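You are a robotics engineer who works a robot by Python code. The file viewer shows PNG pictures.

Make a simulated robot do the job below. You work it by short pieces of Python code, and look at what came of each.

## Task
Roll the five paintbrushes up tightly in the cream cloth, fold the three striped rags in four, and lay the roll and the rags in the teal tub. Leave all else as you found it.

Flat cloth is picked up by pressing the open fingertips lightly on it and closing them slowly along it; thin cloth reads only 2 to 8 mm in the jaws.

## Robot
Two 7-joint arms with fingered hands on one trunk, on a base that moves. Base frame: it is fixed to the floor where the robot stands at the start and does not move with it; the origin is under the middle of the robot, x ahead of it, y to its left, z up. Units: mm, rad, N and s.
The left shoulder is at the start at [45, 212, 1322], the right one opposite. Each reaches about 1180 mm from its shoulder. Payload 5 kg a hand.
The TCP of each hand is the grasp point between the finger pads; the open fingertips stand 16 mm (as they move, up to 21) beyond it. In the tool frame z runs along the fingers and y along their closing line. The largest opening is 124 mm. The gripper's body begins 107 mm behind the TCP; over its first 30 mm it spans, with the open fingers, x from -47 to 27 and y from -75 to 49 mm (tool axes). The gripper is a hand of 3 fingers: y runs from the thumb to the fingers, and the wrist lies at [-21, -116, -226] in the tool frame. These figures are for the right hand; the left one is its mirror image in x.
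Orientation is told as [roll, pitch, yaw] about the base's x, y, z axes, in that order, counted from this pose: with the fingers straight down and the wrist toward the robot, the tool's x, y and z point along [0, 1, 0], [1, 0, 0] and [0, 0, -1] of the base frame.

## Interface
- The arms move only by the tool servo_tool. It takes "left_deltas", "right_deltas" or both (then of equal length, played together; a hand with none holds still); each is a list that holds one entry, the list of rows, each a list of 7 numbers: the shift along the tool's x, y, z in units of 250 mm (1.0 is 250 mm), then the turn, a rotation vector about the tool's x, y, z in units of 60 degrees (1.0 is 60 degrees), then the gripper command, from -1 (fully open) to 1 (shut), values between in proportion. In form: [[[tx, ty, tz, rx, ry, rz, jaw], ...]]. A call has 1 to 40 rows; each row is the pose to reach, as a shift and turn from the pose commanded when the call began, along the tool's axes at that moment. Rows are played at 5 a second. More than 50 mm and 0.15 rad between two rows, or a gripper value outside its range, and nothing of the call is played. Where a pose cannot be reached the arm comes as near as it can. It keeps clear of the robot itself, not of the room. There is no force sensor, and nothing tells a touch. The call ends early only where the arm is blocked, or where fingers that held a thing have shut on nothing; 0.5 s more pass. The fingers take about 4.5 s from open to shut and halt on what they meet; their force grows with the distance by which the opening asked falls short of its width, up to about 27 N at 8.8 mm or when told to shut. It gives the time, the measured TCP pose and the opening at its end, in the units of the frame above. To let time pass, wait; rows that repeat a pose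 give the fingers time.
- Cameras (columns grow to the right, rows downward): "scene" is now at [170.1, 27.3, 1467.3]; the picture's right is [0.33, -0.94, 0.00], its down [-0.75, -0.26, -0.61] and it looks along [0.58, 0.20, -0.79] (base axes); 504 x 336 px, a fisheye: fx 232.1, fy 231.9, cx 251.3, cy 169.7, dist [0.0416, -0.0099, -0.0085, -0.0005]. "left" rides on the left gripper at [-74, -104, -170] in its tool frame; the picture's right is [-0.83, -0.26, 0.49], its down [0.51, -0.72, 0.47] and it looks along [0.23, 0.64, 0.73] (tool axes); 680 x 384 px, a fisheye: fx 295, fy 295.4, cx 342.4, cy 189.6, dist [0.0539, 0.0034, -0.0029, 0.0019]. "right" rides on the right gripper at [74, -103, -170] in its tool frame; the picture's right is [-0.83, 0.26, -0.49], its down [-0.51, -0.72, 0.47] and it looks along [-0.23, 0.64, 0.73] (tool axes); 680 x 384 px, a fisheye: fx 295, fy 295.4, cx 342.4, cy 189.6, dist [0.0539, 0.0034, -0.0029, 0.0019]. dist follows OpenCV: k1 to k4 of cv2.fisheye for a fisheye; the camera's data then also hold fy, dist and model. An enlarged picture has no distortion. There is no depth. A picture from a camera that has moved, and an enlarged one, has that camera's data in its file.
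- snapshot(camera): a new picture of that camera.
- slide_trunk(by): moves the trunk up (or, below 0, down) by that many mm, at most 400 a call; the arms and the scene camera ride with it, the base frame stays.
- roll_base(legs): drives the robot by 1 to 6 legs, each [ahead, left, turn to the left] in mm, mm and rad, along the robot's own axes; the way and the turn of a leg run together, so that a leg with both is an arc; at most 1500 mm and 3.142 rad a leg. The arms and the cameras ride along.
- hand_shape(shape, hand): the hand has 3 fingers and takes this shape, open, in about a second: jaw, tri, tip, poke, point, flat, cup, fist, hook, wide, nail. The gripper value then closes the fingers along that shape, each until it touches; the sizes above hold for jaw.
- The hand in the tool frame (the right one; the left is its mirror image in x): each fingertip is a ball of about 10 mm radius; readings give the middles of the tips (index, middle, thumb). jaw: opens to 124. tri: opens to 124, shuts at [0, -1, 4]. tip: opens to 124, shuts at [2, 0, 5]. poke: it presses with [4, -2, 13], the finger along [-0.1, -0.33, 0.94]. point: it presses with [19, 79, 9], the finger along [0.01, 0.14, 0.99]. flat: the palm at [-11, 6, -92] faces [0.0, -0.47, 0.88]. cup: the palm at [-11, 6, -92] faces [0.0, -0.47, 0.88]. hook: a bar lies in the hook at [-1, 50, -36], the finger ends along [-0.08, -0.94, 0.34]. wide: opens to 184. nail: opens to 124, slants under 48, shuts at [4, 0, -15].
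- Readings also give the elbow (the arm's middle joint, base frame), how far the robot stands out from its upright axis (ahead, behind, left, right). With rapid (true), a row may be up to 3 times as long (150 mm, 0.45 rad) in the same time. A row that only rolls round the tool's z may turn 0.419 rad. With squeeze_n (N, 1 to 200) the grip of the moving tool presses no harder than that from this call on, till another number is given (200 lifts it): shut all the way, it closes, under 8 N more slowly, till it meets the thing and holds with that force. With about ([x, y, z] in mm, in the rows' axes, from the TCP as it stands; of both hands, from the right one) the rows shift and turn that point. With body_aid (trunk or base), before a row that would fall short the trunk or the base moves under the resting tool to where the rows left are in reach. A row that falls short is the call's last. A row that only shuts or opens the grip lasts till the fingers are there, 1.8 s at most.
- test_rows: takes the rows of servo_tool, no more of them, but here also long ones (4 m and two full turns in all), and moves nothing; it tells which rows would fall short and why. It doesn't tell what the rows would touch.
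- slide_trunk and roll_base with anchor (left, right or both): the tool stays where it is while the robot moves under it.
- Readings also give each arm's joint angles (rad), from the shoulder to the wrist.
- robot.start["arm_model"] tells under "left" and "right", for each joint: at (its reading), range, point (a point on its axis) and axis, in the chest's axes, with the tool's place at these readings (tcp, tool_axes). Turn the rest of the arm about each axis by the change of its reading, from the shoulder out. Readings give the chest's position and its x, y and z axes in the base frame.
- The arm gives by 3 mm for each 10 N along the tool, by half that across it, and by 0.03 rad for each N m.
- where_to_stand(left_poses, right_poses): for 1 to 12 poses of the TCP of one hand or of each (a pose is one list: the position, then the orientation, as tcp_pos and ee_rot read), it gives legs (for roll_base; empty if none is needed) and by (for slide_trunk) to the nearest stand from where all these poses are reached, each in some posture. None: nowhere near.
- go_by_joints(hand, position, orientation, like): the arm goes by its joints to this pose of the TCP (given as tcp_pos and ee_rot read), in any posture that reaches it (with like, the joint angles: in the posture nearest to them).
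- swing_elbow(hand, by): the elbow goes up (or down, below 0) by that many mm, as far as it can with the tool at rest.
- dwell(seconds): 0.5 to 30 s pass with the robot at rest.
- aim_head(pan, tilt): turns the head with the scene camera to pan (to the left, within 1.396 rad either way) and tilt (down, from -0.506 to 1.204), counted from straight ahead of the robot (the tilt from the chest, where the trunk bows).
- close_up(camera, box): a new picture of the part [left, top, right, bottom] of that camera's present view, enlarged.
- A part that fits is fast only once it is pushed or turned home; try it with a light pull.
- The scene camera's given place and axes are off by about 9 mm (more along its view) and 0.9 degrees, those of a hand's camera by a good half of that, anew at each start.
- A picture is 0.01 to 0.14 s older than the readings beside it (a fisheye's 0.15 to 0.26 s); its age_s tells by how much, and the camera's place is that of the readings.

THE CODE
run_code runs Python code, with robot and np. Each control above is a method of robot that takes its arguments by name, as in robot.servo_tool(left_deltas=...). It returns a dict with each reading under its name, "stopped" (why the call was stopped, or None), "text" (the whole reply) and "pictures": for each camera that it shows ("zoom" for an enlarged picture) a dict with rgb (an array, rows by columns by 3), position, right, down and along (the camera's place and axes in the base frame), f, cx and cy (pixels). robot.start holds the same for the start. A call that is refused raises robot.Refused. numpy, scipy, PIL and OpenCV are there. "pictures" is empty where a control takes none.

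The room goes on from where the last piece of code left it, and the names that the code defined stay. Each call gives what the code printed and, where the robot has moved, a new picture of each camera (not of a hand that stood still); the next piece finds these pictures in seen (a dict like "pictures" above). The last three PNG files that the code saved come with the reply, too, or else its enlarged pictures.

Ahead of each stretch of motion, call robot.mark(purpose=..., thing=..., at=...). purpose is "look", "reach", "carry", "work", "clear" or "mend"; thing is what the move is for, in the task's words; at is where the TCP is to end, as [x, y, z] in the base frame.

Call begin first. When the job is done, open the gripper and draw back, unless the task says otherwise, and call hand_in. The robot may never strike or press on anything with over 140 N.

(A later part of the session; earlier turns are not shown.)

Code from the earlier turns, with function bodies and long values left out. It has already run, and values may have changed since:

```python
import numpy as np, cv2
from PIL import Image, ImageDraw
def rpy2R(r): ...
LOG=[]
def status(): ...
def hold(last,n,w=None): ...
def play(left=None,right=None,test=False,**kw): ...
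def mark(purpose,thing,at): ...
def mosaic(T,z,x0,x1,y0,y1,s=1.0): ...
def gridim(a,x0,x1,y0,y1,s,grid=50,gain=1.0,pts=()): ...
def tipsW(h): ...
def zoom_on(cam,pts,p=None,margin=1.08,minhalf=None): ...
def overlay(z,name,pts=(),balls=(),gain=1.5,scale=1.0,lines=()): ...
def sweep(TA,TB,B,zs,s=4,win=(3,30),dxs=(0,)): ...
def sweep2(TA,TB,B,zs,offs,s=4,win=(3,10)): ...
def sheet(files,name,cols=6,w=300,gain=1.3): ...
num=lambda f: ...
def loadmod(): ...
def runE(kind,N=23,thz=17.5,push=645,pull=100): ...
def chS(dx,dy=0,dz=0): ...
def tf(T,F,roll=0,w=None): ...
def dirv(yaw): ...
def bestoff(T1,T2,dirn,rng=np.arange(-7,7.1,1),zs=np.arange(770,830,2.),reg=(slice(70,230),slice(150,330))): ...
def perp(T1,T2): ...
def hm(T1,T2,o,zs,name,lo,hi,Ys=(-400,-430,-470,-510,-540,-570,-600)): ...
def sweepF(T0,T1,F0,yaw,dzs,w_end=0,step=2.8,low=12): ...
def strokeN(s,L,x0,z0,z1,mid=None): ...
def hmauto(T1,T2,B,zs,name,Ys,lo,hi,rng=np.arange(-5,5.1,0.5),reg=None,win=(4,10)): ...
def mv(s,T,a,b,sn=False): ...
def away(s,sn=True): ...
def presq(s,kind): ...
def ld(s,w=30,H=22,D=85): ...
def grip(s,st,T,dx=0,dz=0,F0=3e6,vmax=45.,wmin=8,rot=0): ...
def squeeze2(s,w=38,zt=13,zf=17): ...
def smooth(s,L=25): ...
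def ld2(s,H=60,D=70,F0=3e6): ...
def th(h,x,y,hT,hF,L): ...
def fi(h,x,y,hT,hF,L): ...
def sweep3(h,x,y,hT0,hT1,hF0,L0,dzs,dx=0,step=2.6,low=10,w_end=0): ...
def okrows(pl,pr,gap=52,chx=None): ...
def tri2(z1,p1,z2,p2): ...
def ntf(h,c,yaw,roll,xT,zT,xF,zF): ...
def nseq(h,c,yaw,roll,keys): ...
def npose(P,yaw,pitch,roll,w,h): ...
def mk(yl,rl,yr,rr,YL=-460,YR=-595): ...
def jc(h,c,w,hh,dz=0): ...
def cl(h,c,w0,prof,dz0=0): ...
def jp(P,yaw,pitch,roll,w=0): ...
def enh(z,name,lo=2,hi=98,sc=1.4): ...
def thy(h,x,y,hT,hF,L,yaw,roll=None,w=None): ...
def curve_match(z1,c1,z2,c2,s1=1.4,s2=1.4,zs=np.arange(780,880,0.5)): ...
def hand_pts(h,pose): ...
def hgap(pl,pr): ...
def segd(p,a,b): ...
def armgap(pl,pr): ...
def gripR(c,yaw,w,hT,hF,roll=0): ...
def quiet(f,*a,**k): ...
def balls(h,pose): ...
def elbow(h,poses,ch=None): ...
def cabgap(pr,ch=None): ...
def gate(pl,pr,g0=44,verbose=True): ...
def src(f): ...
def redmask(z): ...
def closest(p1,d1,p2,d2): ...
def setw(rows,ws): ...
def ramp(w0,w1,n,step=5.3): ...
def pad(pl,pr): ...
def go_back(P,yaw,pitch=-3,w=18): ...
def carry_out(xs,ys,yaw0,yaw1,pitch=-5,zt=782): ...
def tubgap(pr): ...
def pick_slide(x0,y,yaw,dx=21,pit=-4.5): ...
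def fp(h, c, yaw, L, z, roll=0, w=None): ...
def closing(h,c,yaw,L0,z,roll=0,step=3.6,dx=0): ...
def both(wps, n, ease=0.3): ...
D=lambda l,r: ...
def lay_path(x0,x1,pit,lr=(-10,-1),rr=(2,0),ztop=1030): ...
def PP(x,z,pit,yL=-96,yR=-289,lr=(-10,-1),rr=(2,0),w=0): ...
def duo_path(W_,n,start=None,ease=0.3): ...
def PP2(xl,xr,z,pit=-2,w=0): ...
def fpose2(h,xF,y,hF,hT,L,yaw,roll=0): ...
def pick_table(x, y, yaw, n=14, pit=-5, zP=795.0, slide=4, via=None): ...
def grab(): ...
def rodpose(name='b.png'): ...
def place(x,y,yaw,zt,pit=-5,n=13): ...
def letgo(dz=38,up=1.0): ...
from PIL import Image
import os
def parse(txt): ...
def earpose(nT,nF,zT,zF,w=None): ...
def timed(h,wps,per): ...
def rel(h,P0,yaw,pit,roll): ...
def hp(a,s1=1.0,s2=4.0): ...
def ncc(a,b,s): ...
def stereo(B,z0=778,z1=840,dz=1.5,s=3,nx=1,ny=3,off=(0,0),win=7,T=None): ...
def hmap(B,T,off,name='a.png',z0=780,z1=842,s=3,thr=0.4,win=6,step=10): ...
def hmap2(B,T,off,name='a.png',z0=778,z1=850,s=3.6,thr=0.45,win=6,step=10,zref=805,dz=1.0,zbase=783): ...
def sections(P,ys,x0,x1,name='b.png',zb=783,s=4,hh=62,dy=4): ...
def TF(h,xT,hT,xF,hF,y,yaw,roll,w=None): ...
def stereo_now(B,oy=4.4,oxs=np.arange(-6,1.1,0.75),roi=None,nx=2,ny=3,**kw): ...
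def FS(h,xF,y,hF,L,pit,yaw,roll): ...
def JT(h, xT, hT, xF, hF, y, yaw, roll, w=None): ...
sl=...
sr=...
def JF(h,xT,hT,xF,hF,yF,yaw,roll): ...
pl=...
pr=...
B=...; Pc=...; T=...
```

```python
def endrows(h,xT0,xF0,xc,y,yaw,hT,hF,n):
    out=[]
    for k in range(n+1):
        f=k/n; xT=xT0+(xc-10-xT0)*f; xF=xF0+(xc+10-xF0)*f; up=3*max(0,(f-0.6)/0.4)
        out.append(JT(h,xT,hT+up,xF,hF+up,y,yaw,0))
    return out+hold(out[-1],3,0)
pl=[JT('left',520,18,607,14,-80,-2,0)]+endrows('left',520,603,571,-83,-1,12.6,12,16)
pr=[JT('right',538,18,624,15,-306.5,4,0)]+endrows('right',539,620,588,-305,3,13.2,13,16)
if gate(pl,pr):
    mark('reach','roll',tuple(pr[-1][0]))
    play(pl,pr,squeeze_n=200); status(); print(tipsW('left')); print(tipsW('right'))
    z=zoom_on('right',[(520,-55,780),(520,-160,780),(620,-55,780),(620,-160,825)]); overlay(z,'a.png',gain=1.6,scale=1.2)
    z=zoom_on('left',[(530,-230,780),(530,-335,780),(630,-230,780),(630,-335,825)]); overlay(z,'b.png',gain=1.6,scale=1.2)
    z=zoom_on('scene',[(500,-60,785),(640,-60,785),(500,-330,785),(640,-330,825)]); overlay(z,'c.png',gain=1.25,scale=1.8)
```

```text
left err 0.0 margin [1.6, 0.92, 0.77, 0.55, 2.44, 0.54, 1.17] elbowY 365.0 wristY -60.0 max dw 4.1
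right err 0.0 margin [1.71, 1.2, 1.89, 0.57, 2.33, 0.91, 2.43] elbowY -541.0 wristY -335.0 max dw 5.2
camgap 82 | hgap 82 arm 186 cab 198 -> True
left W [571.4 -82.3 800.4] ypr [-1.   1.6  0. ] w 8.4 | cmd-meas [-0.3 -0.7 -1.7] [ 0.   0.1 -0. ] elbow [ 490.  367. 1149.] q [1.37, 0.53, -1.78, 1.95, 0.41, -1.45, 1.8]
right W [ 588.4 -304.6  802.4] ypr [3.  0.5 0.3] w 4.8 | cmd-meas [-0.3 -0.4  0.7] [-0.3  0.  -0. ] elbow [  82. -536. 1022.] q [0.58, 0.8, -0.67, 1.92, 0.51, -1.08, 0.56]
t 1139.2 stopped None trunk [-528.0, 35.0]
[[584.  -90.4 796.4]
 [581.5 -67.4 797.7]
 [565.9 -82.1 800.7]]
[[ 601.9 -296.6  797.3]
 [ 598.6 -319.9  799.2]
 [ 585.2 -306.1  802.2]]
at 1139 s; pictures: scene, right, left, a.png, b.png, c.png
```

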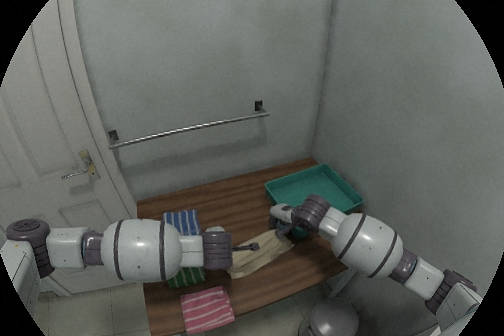

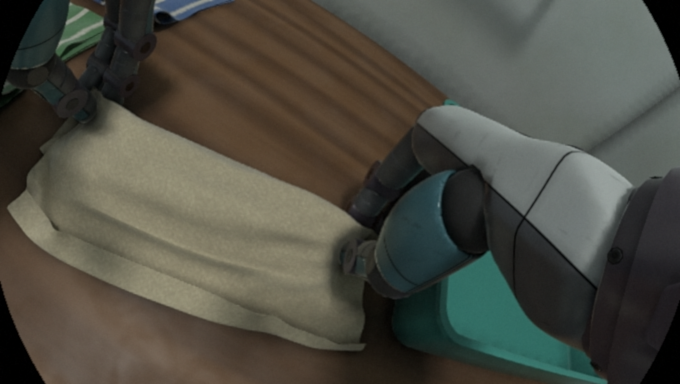

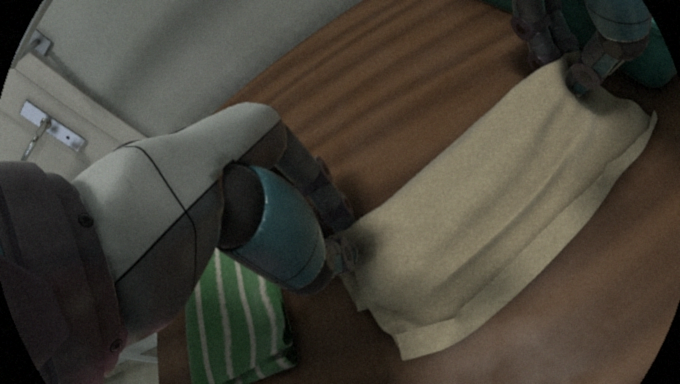

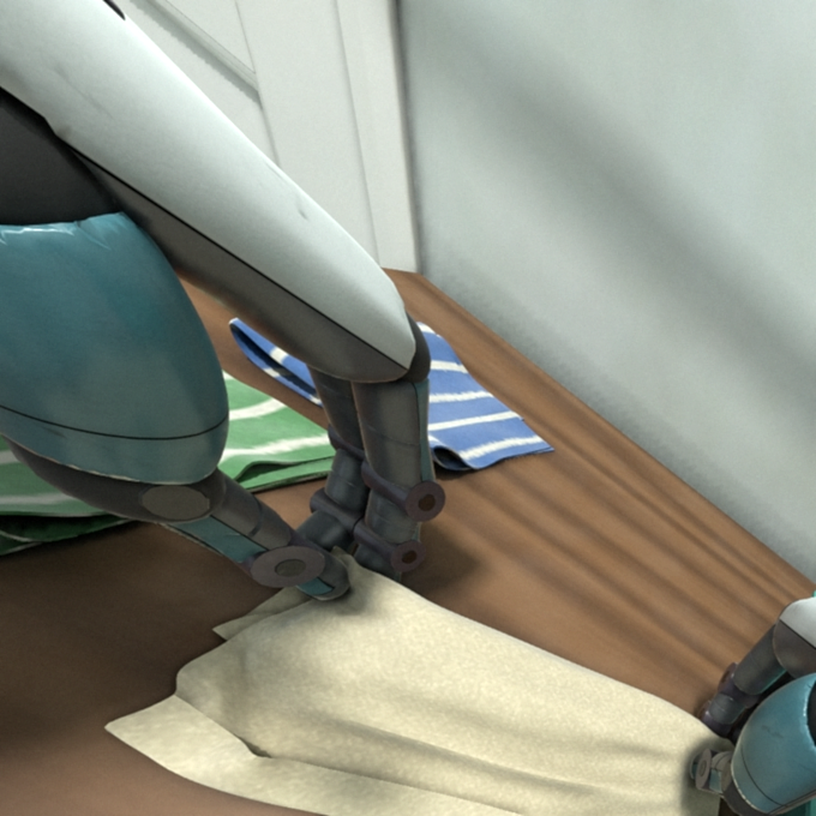

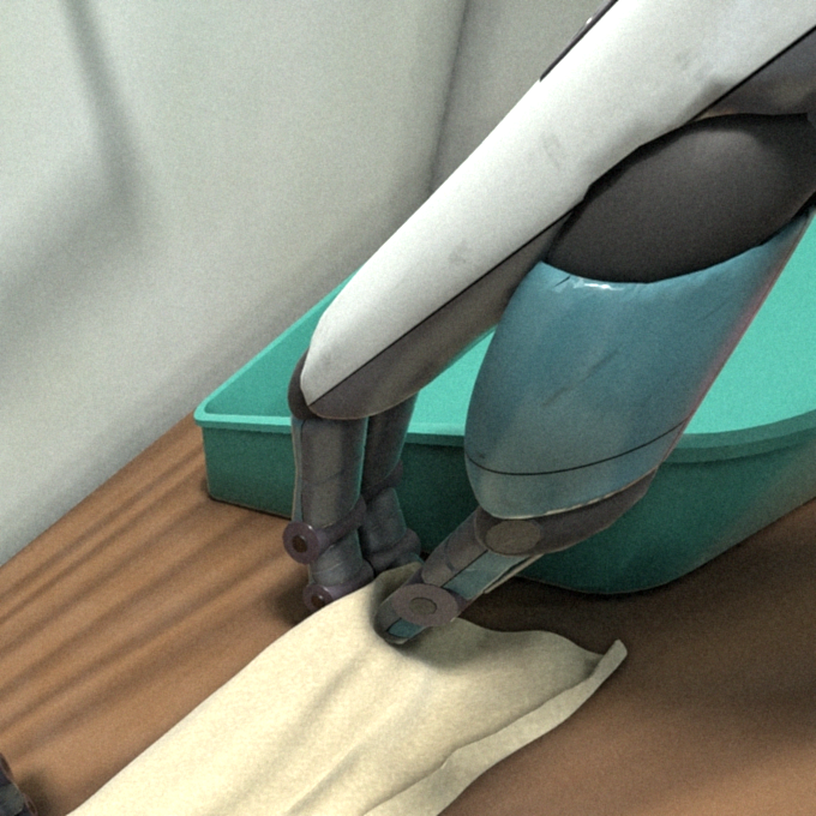

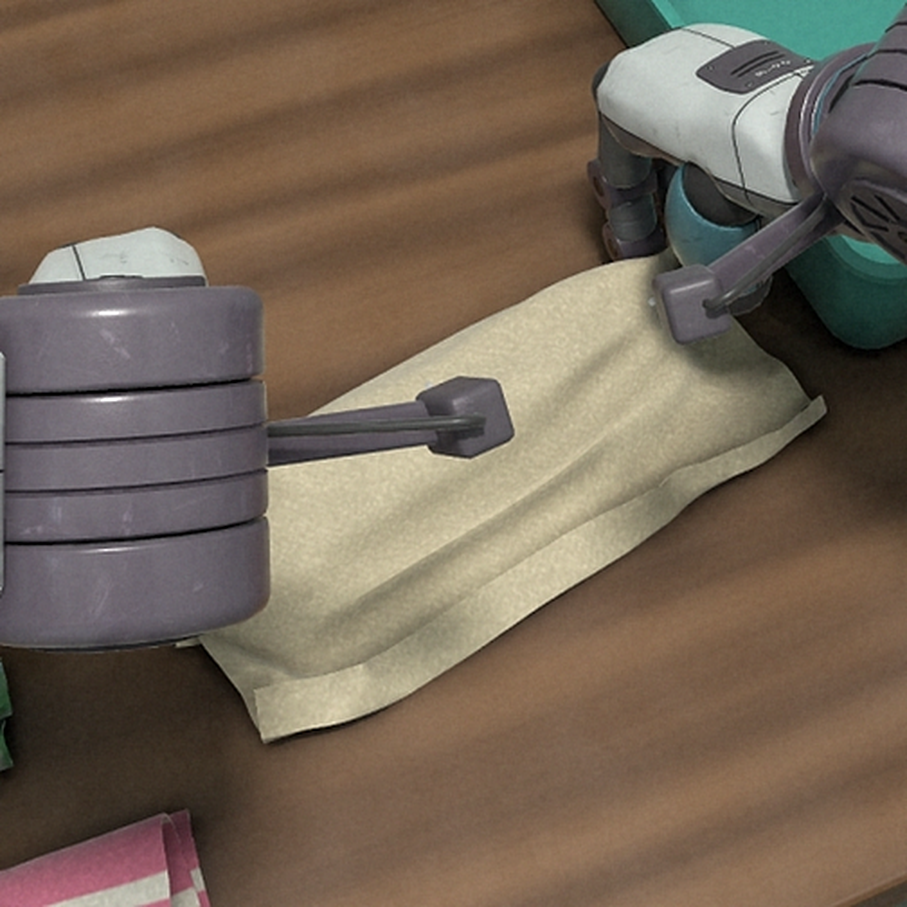

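```python
z=zoom_on('right',[(530,-65,783),(530,-110,783),(595,-65,783),(595,-110,810)]); overlay(z,'a.png',gain=1.9,scale=1.2)
z=zoom_on('left',[(550,-285,783),(550,-330,783),(615,-285,783),(615,-330,815)]); overlay(z,'b.png',gain=1.9,scale=1.2)
z1=zoom_on('left',[(520,-55,783),(520,-120,783),(595,-55,783),(595,-120,810)]); z2=zoom_on('right',[(540,-275,783),(540,-335,783),(615,-275,783),(615,-335,810)])
a=overlay(z1,None,gain=2.0); b=overlay(z2,None,gain=2.0); im=Image.new('RGB',(a.width+b.width,a.height)); im.paste(a,(0,0)); im.paste(b,(a.width,0)); im.save('c.png')
```

```text
at 1139 s; pictures: a.png, b.png, c.png
```

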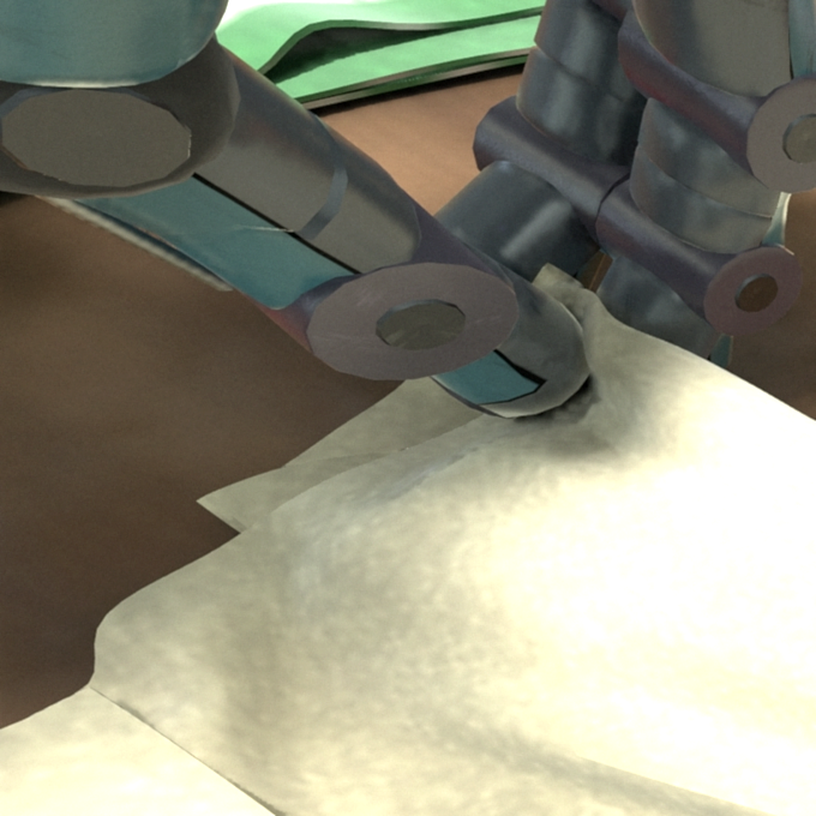

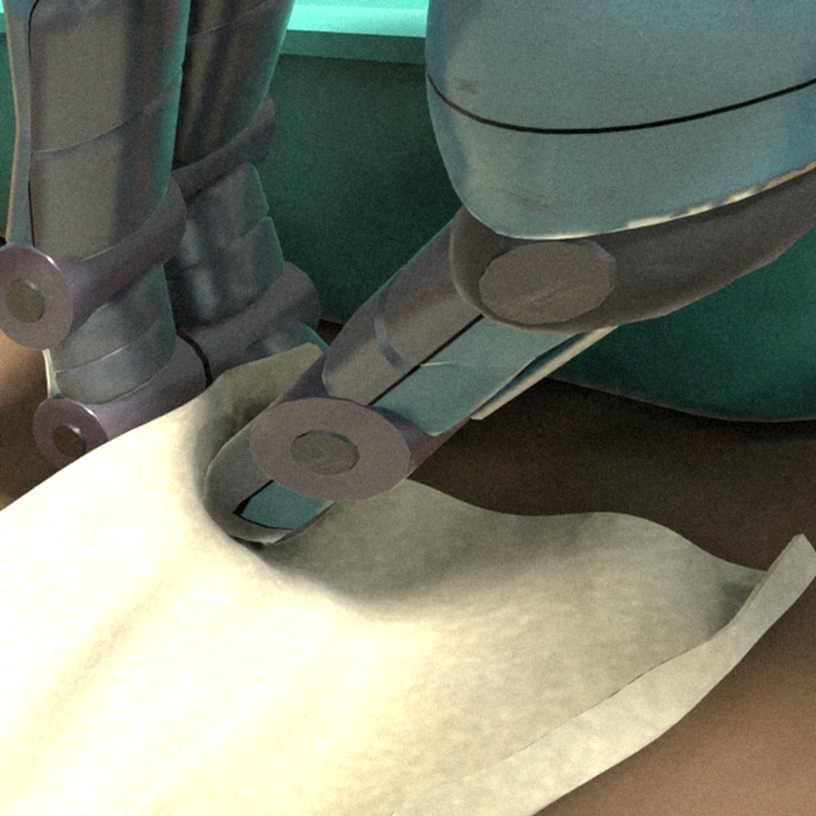

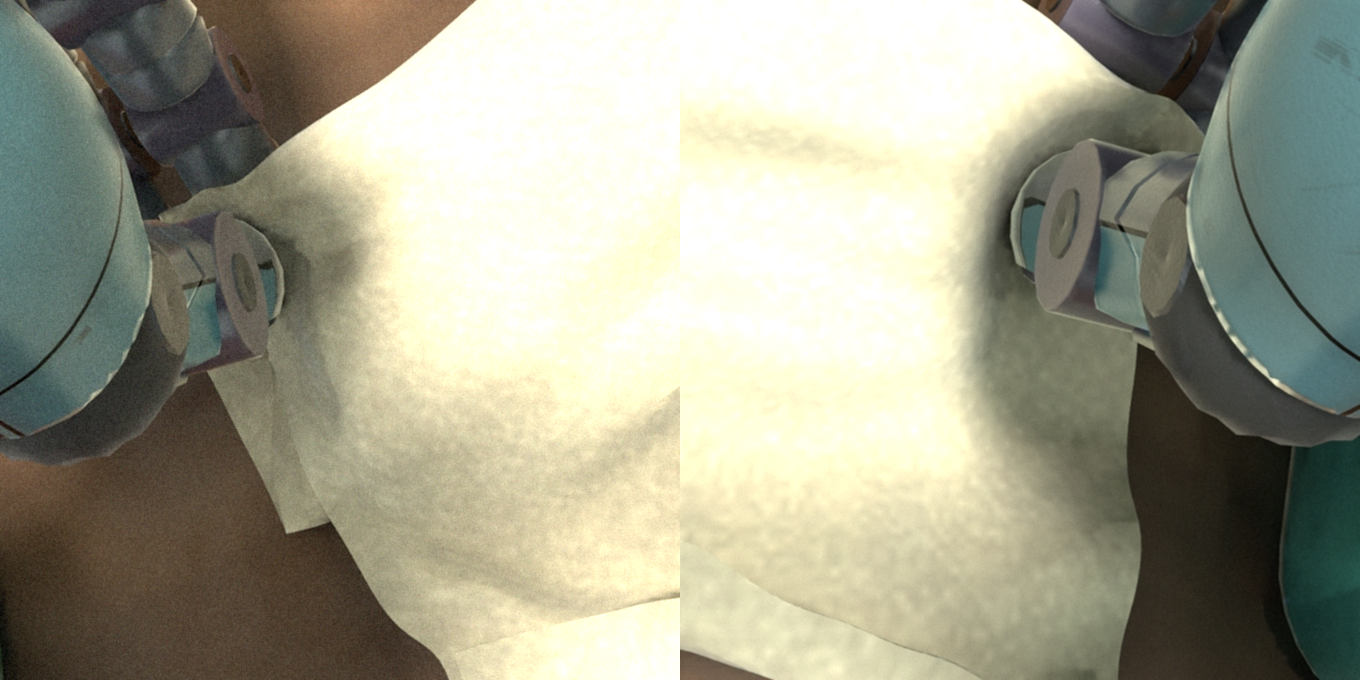

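```python
pl,pr=both([(-1,0,8),(-3,0,19),(-4,0,30)],7)
if gate(pl,pr):
    mark('carry','roll',tuple(pr[-1][0]))
    play(pl,pr); status()
    B=(470,640,-345,-45)
    T,Pc=stereo_now(B,oy=5.2,oxs=np.arange(-4.0,0.6,0.5),s=3.4,z1=860); sections(Pc,[-105,-125,-150,-190,-230,-260,-280,-292],500,620)
    z1=zoom_on('right',[(500,-55,780),(500,-200,780),(600,-55,780),(600,-200,845)]); z2=zoom_on('left',[(510,-190,780),(510,-335,780),(610,-190,780),(610,-335,845)])
    a=overlay(z1,None,gain=1.5); b=overlay(z2,None,gain=1.5); im=Image.new('RGB',(a.width+b.width,a.height)); im.paste(a,(0,0)); im.paste(b,(a.width,0)); im.save('c.png')
```

```text
left err 0.0 margin [1.57, 0.92, 0.79, 0.51, 2.41, 0.52, 1.2] elbowY 366.0 wristY -60.0 max dw 0.0
right err 0.0 margin [1.74, 1.2, 1.9, 0.54, 2.33, 0.87, 2.44] elbowY -545.0 wristY -332.0 max dw 0.0
camgap 82 | hgap 82 arm 186 cab 203 -> True
left W [567.1 -82.5 830.2] ypr [-1.   1.6 -0.1] w 1.6 | cmd-meas [ 0.  -0.5 -1.5] [ 0.1  0.1 -0. ] elbow [ 496.  370. 1162.] q [1.41, 0.54, -1.76, 2.0, 0.45, -1.49, 1.8]
right W [ 584.1 -304.7  832.5] ypr [3.  0.6 0.2] w 4.6 | cmd-meas [-0.  -0.3  0.6] [-0.2 -0.  -0. ] elbow [  83. -545. 1031.] q [0.59, 0.82, -0.65, 1.98, 0.53, -1.13, 0.56]
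t 1141.3 stopped None trunk [-528.0, 35.0]
[[465.0, -152.0, 1006.0], [479.0, -234.0, 1003.0]]
[(0.602, -4.0), (0.69, -3.5), (0.787, -3.0), (0.827, -2.5), (0.753, -2.0), (0.663, -1.5), (0.592, -1.0), (0.521, -0.5), (0.465, 0.0), (0.433, 0.5)]
at 1141 s; pictures: scene, right, left, a.png, b.png, c.png
```

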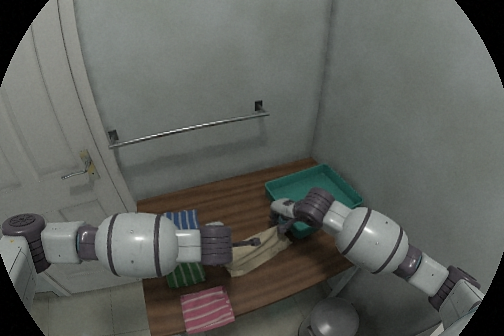

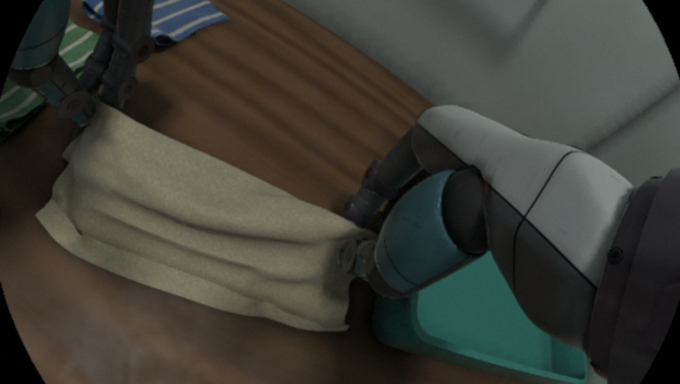

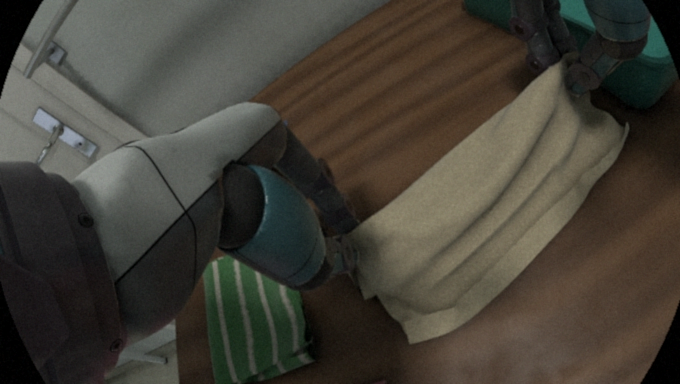

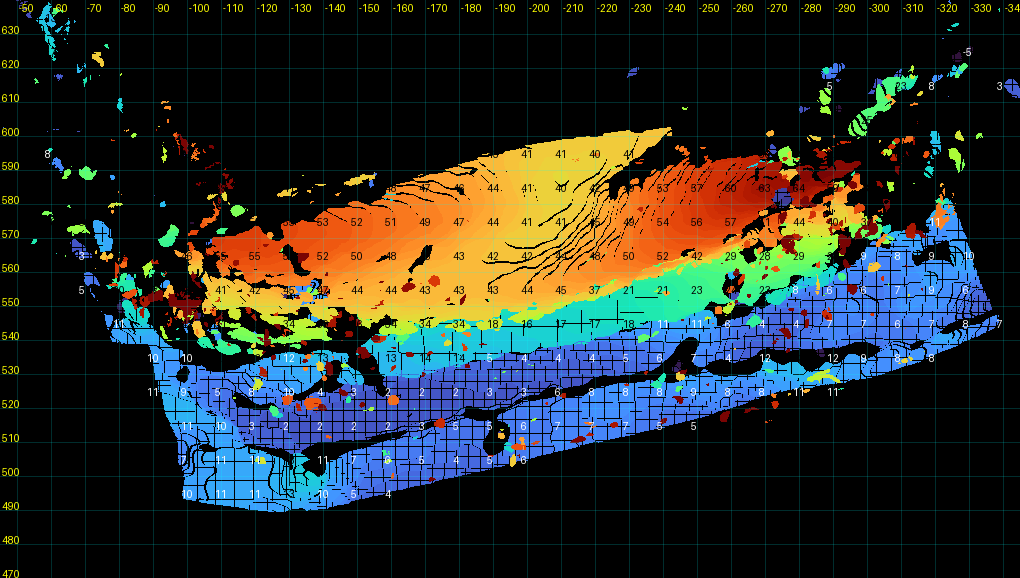

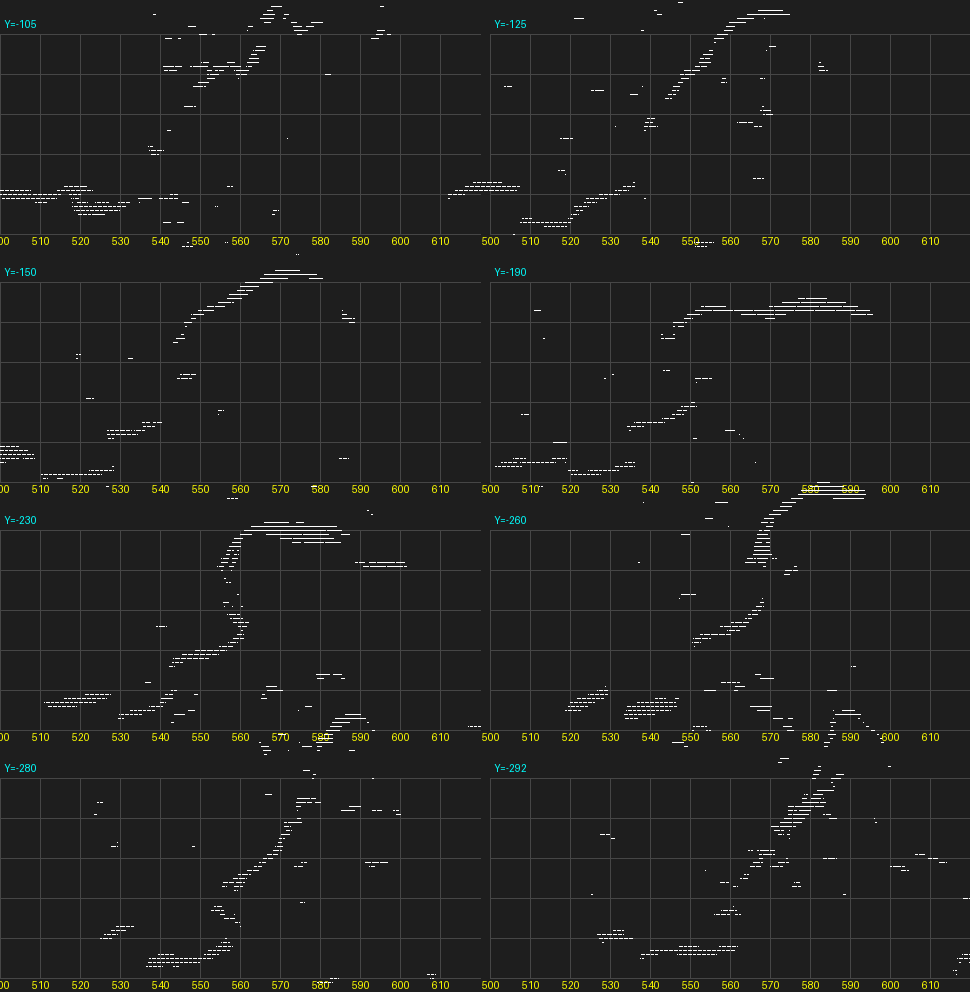

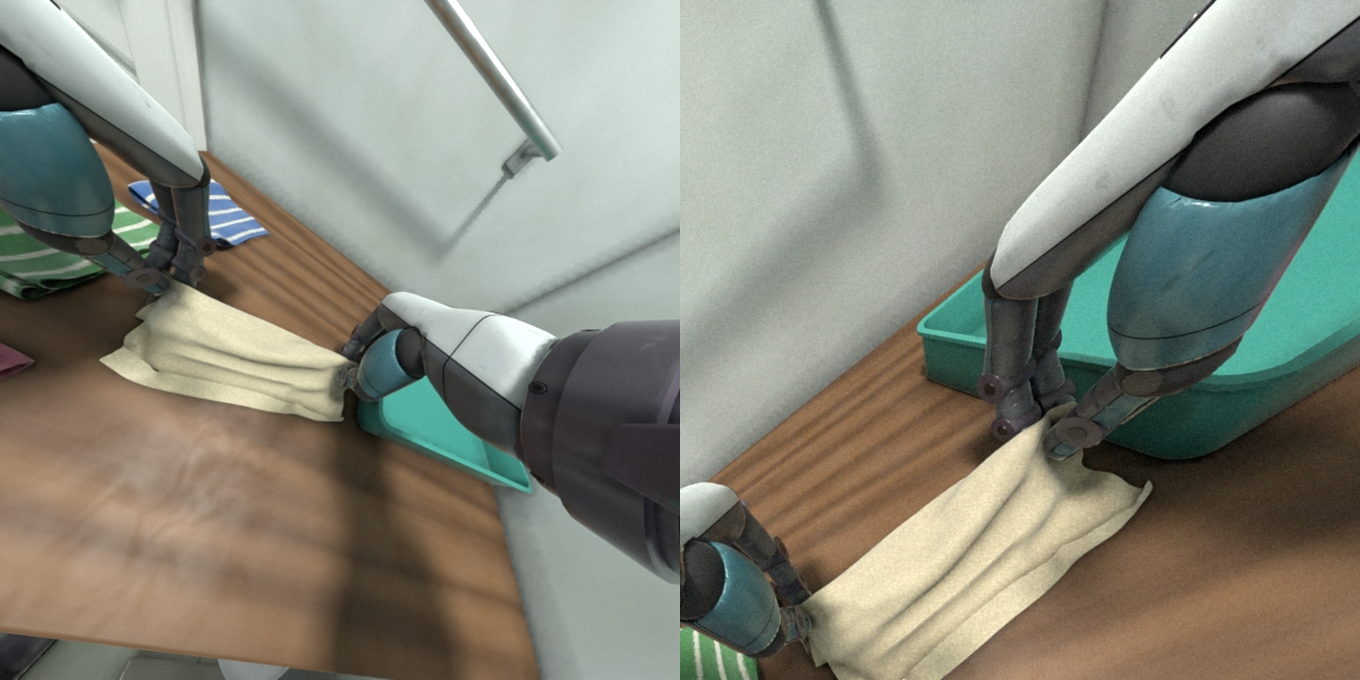

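```python
z=zoom_on('right',[(520,-65,783),(520,-130,783),(595,-65,783),(595,-130,840)]); overlay(z,'a.png',gain=1.6,scale=1.2)
z=zoom_on('left',[(540,-265,783),(540,-335,783),(615,-265,783),(615,-330,845)]); overlay(z,'b.png',gain=1.6,scale=1.2)
z=zoom_on('scene',[(500,-60,785),(620,-60,785),(500,-330,785),(620,-330,845)]); overlay(z,'c.png',gain=1.25,scale=1.8)
print(tipsW('left'),tipsW('right'))
```

```text
[[578.1 -91.3 825. ]
 [575.6 -66.5 826.6]
 [562.4 -82.3 827.9]] [[ 597.1 -295.   826.6]
 [ 594.2 -319.3  829.4]
 [ 580.3 -304.9  832.9]]
at 1141 s; pictures: a.png, b.png, c.png
```

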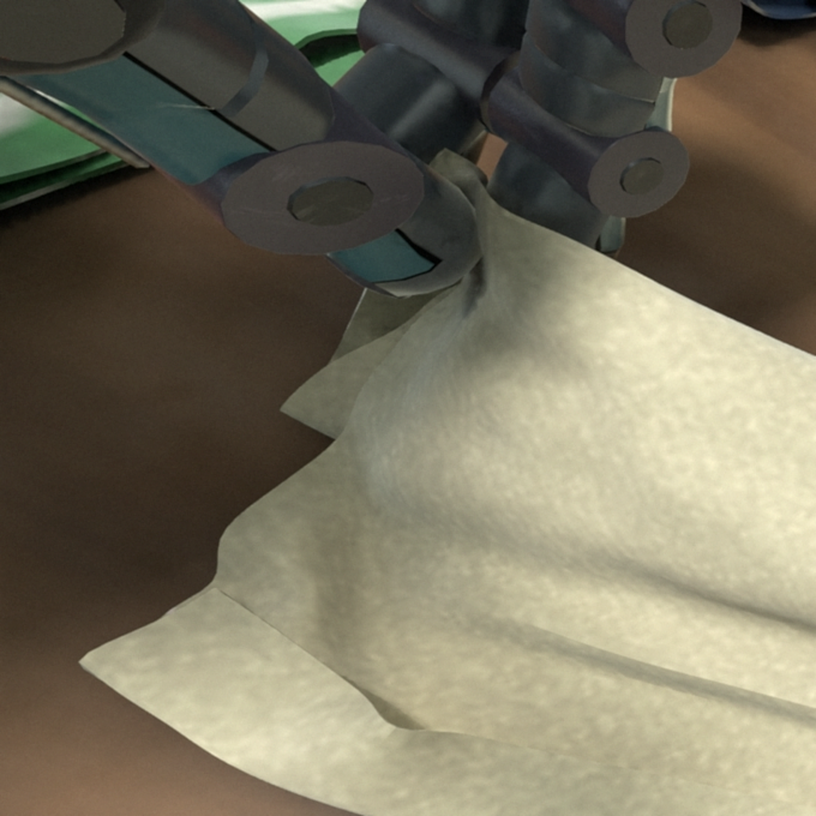

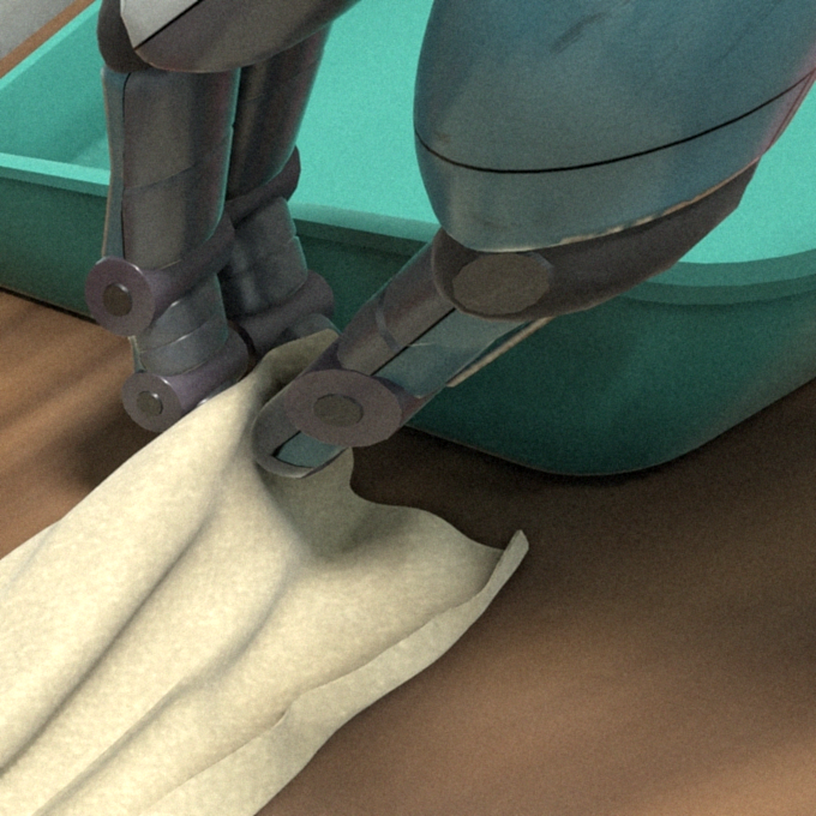

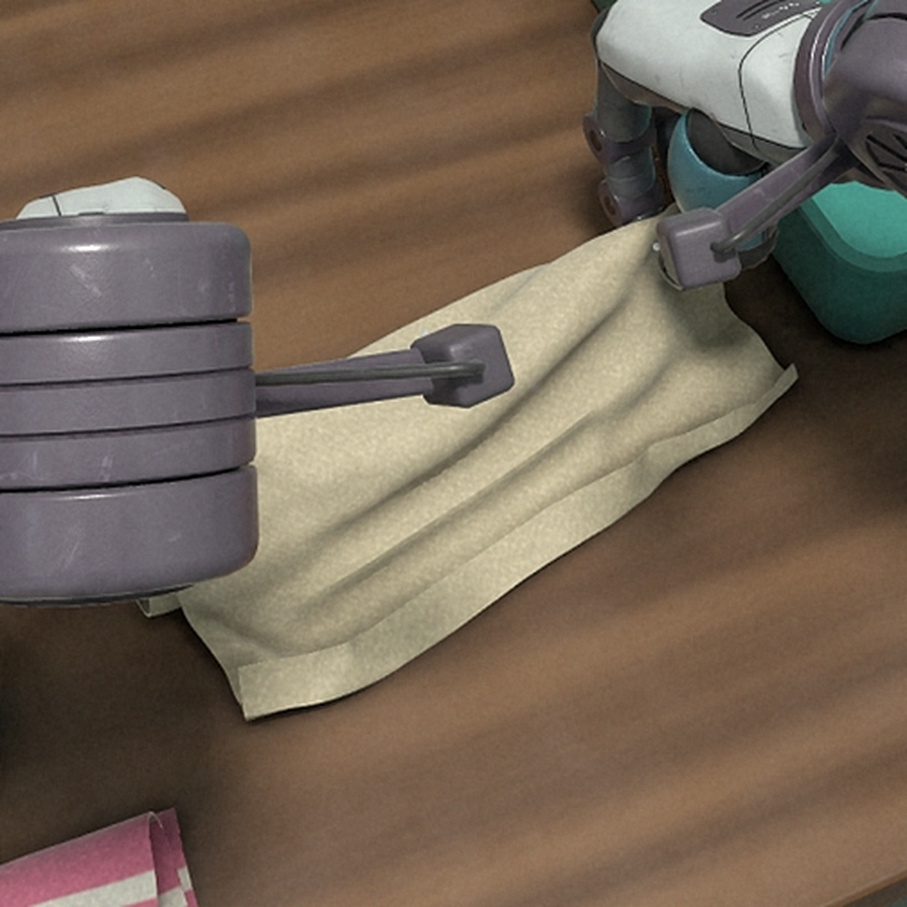

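```python
L=sorted(os.listdir('pics'),key=lambda s:int(s.split('_')[0]) if s.split('_')[0].isdigit() else -1)
print(len(L),L[:6],L[-6:])
import collections
print(collections.Counter(s.split('_',1)[1] for s in L))
for i in (85,86,87,88): print(i,[ln for ln in LOG[i].split('\n') if 'png' in ln or 'fingertips' in ln or ln.startswith('time')])
```

```text
7854 ['000_scene.png', '000_left.json', '000_left.png', '000_scene.json', '000_right.png', '000_right.json'] ['3724_zoom.json', '3724_zoom.png', '3725_scene.json', '3725_scene.png', '3726_zoom.json', '3726_zoom.png']
Counter({'zoom.json': 1969, 'zoom.png': 1969, 'right.png': 733, 'right.json': 733, 'left.json': 694, 'left.png': 694, 'scene.png': 531, 'scene.json': 531})
85 ['time: 254.6', 'left_fingertips: [[-3.2, 32.4, -13.0], [12.5, -3.3, -71.0], [-2.5, -33.3, -14.1]]', 'right_fingertips: [[3.4, 32.2, -11.6], [-12.1, -2.6, -71.2], [3.1, -33.6, -13.7]]']
86 ['time: 259.6', 'left_fingertips: [[-5.2, 18.9, -13.5], [12.8, -3.2, -67.0], [-3.0, -19.4, -17.0]]', 'right_fingertips: [[5.8, 19.0, -14.8], [-13.1, -4.6, -66.6], [2.8, -20.5, -17.2]]']
87 ['time: 263.2', 'left_fingertips: [[-5.9, 14.6, -15.2], [12.9, -2.9, -71.2], [-3.8, -14.9, -16.1]]', 'right_fingertips: [[5.8, 13.7, -15.2], [-13.1, -4.6, -66.6], [3.3, -13.0, -17.5]]']
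88 ['time: 275.0', 'left_fingertips: [[-5.2, 14.1, -14.2], [12.9, -2.9, -71.2], [-4.3, -15.1, -17.4]]', 'right_fingertips: [[5.8, 13.7, -15.2], [-13.1, -4.6, -66.6], [2.2, -12.9, -19.0]]']
at 1141 s; pictures: none, as the robot has not moved
```

```python
import json
print(open('pics/3726_zoom.json').read()[:500])
def campos(i,h):
    d=parse(LOG[i]); R=rpy2R(d[h+'_ee_rot']); return np.array(d[h+'_tcp_pos'])+R@np.array([74 if h=='right' else -74,-103.5,-170])
J=[]
for s in L:
    if s.endswith('.json') and ('zoom' in s or 'right' in s or 'left' in s):
        try:
            d=json.load(open('pics/'+s)); J.append((s,np.array(d['position'])))
        except Exception as e: pass
for i in (83,85,86,87,88,89,90,138,139):
    print(i,[s[:-5] for s,p in J if min(np.linalg.norm(p-campos(i,'left')),np.linalg.norm(p-campos(i,'right')))<3][:16])
```

```text
{"position": [696.4, -212.6, 1512.8], "right": [0.9951, -0.0989, 0.0], "down": [-0.0623, -0.6266, -0.7769], "along": [0.0768, 0.7731, -0.6297], "f": 1122.1, "cx": 237.1, "cy": -157.4, "age_s": 0.223}
83 ['775_right', '776_zoom', '777_zoom', '778_left', '779_zoom', '780_zoom', '784_right', '785_zoom', '786_left', '787_zoom', '788_right', '788_left', '791_right', '791_left']
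85 ['808_right', '809_zoom', '810_left', '811_zoom', '812_right', '813_zoom', '814_zoom', '815_left', '816_zoom', '817_zoom', '821_left', '821_right']
86 ['823_right', '824_zoom', '825_left', '826_zoom', '827_right', '828_zoom', '829_zoom', '830_left', '831_zoom', '832_zoom', '836_right', '836_left']
87 ['838_left', '839_zoom', '840_right', '841_zoom', '844_right', '844_left', '851_left']
88 ['853_left', '854_zoom', '855_right', '856_zoom', '859_left', '859_right']
89 []
90 ['862_right', '863_zoom', '864_zoom', '865_left', '866_zoom', '867_zoom', '873_left', '873_right', '874_left', '875_zoom', '880_right', '881_zoom', '884_right', '884_left']
138 ['1435_right', '1436_zoom', '1437_left', '1438_zoom', '1441_left', '1441_right']
139 ['1443_right', '1444_zoom', '1445_left', '1446_zoom', '1449_left', '1449_right', '1451_left', '1451_right', '1454_right', '1455_zoom']
at 1141 s; pictures: none, as the robot has not moved
```

```python
def sheet(names,out,cols=3,sz=480,gain=1.5):
    ims=[Image.fromarray(np.clip(np.array(Image.open('pics/%s.png'%n).convert('RGB'))*gain,0,255).astype(np.uint8)) for n in names]
    rows=(len(ims)+cols-1)//cols; im=Image.new('RGB',(cols*sz,rows*sz)); d=ImageDraw.Draw(im)
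    for i,(a,n) in enumerate(zip(ims,names)):
        a.thumbnail((sz,sz)); im.paste(a,((i%cols)*sz,(i//cols)*sz)); d.text(((i%cols)*sz+3,(i//cols)*sz+3),n,fill=(255,255,0))
    im.save(out)
sheet(['777_zoom','780_zoom','809_zoom','811_zoom','824_zoom','826_zoom'],'a.png')
sheet(['828_zoom','831_zoom','839_zoom','841_zoom','854_zoom','856_zoom'],'b.png')
sheet(['863_zoom','866_zoom','1436_zoom','1438_zoom','1444_zoom','1446_zoom'],'c.png')
```

```text
at 1141 s; pictures: a.png, b.png, c.png
```

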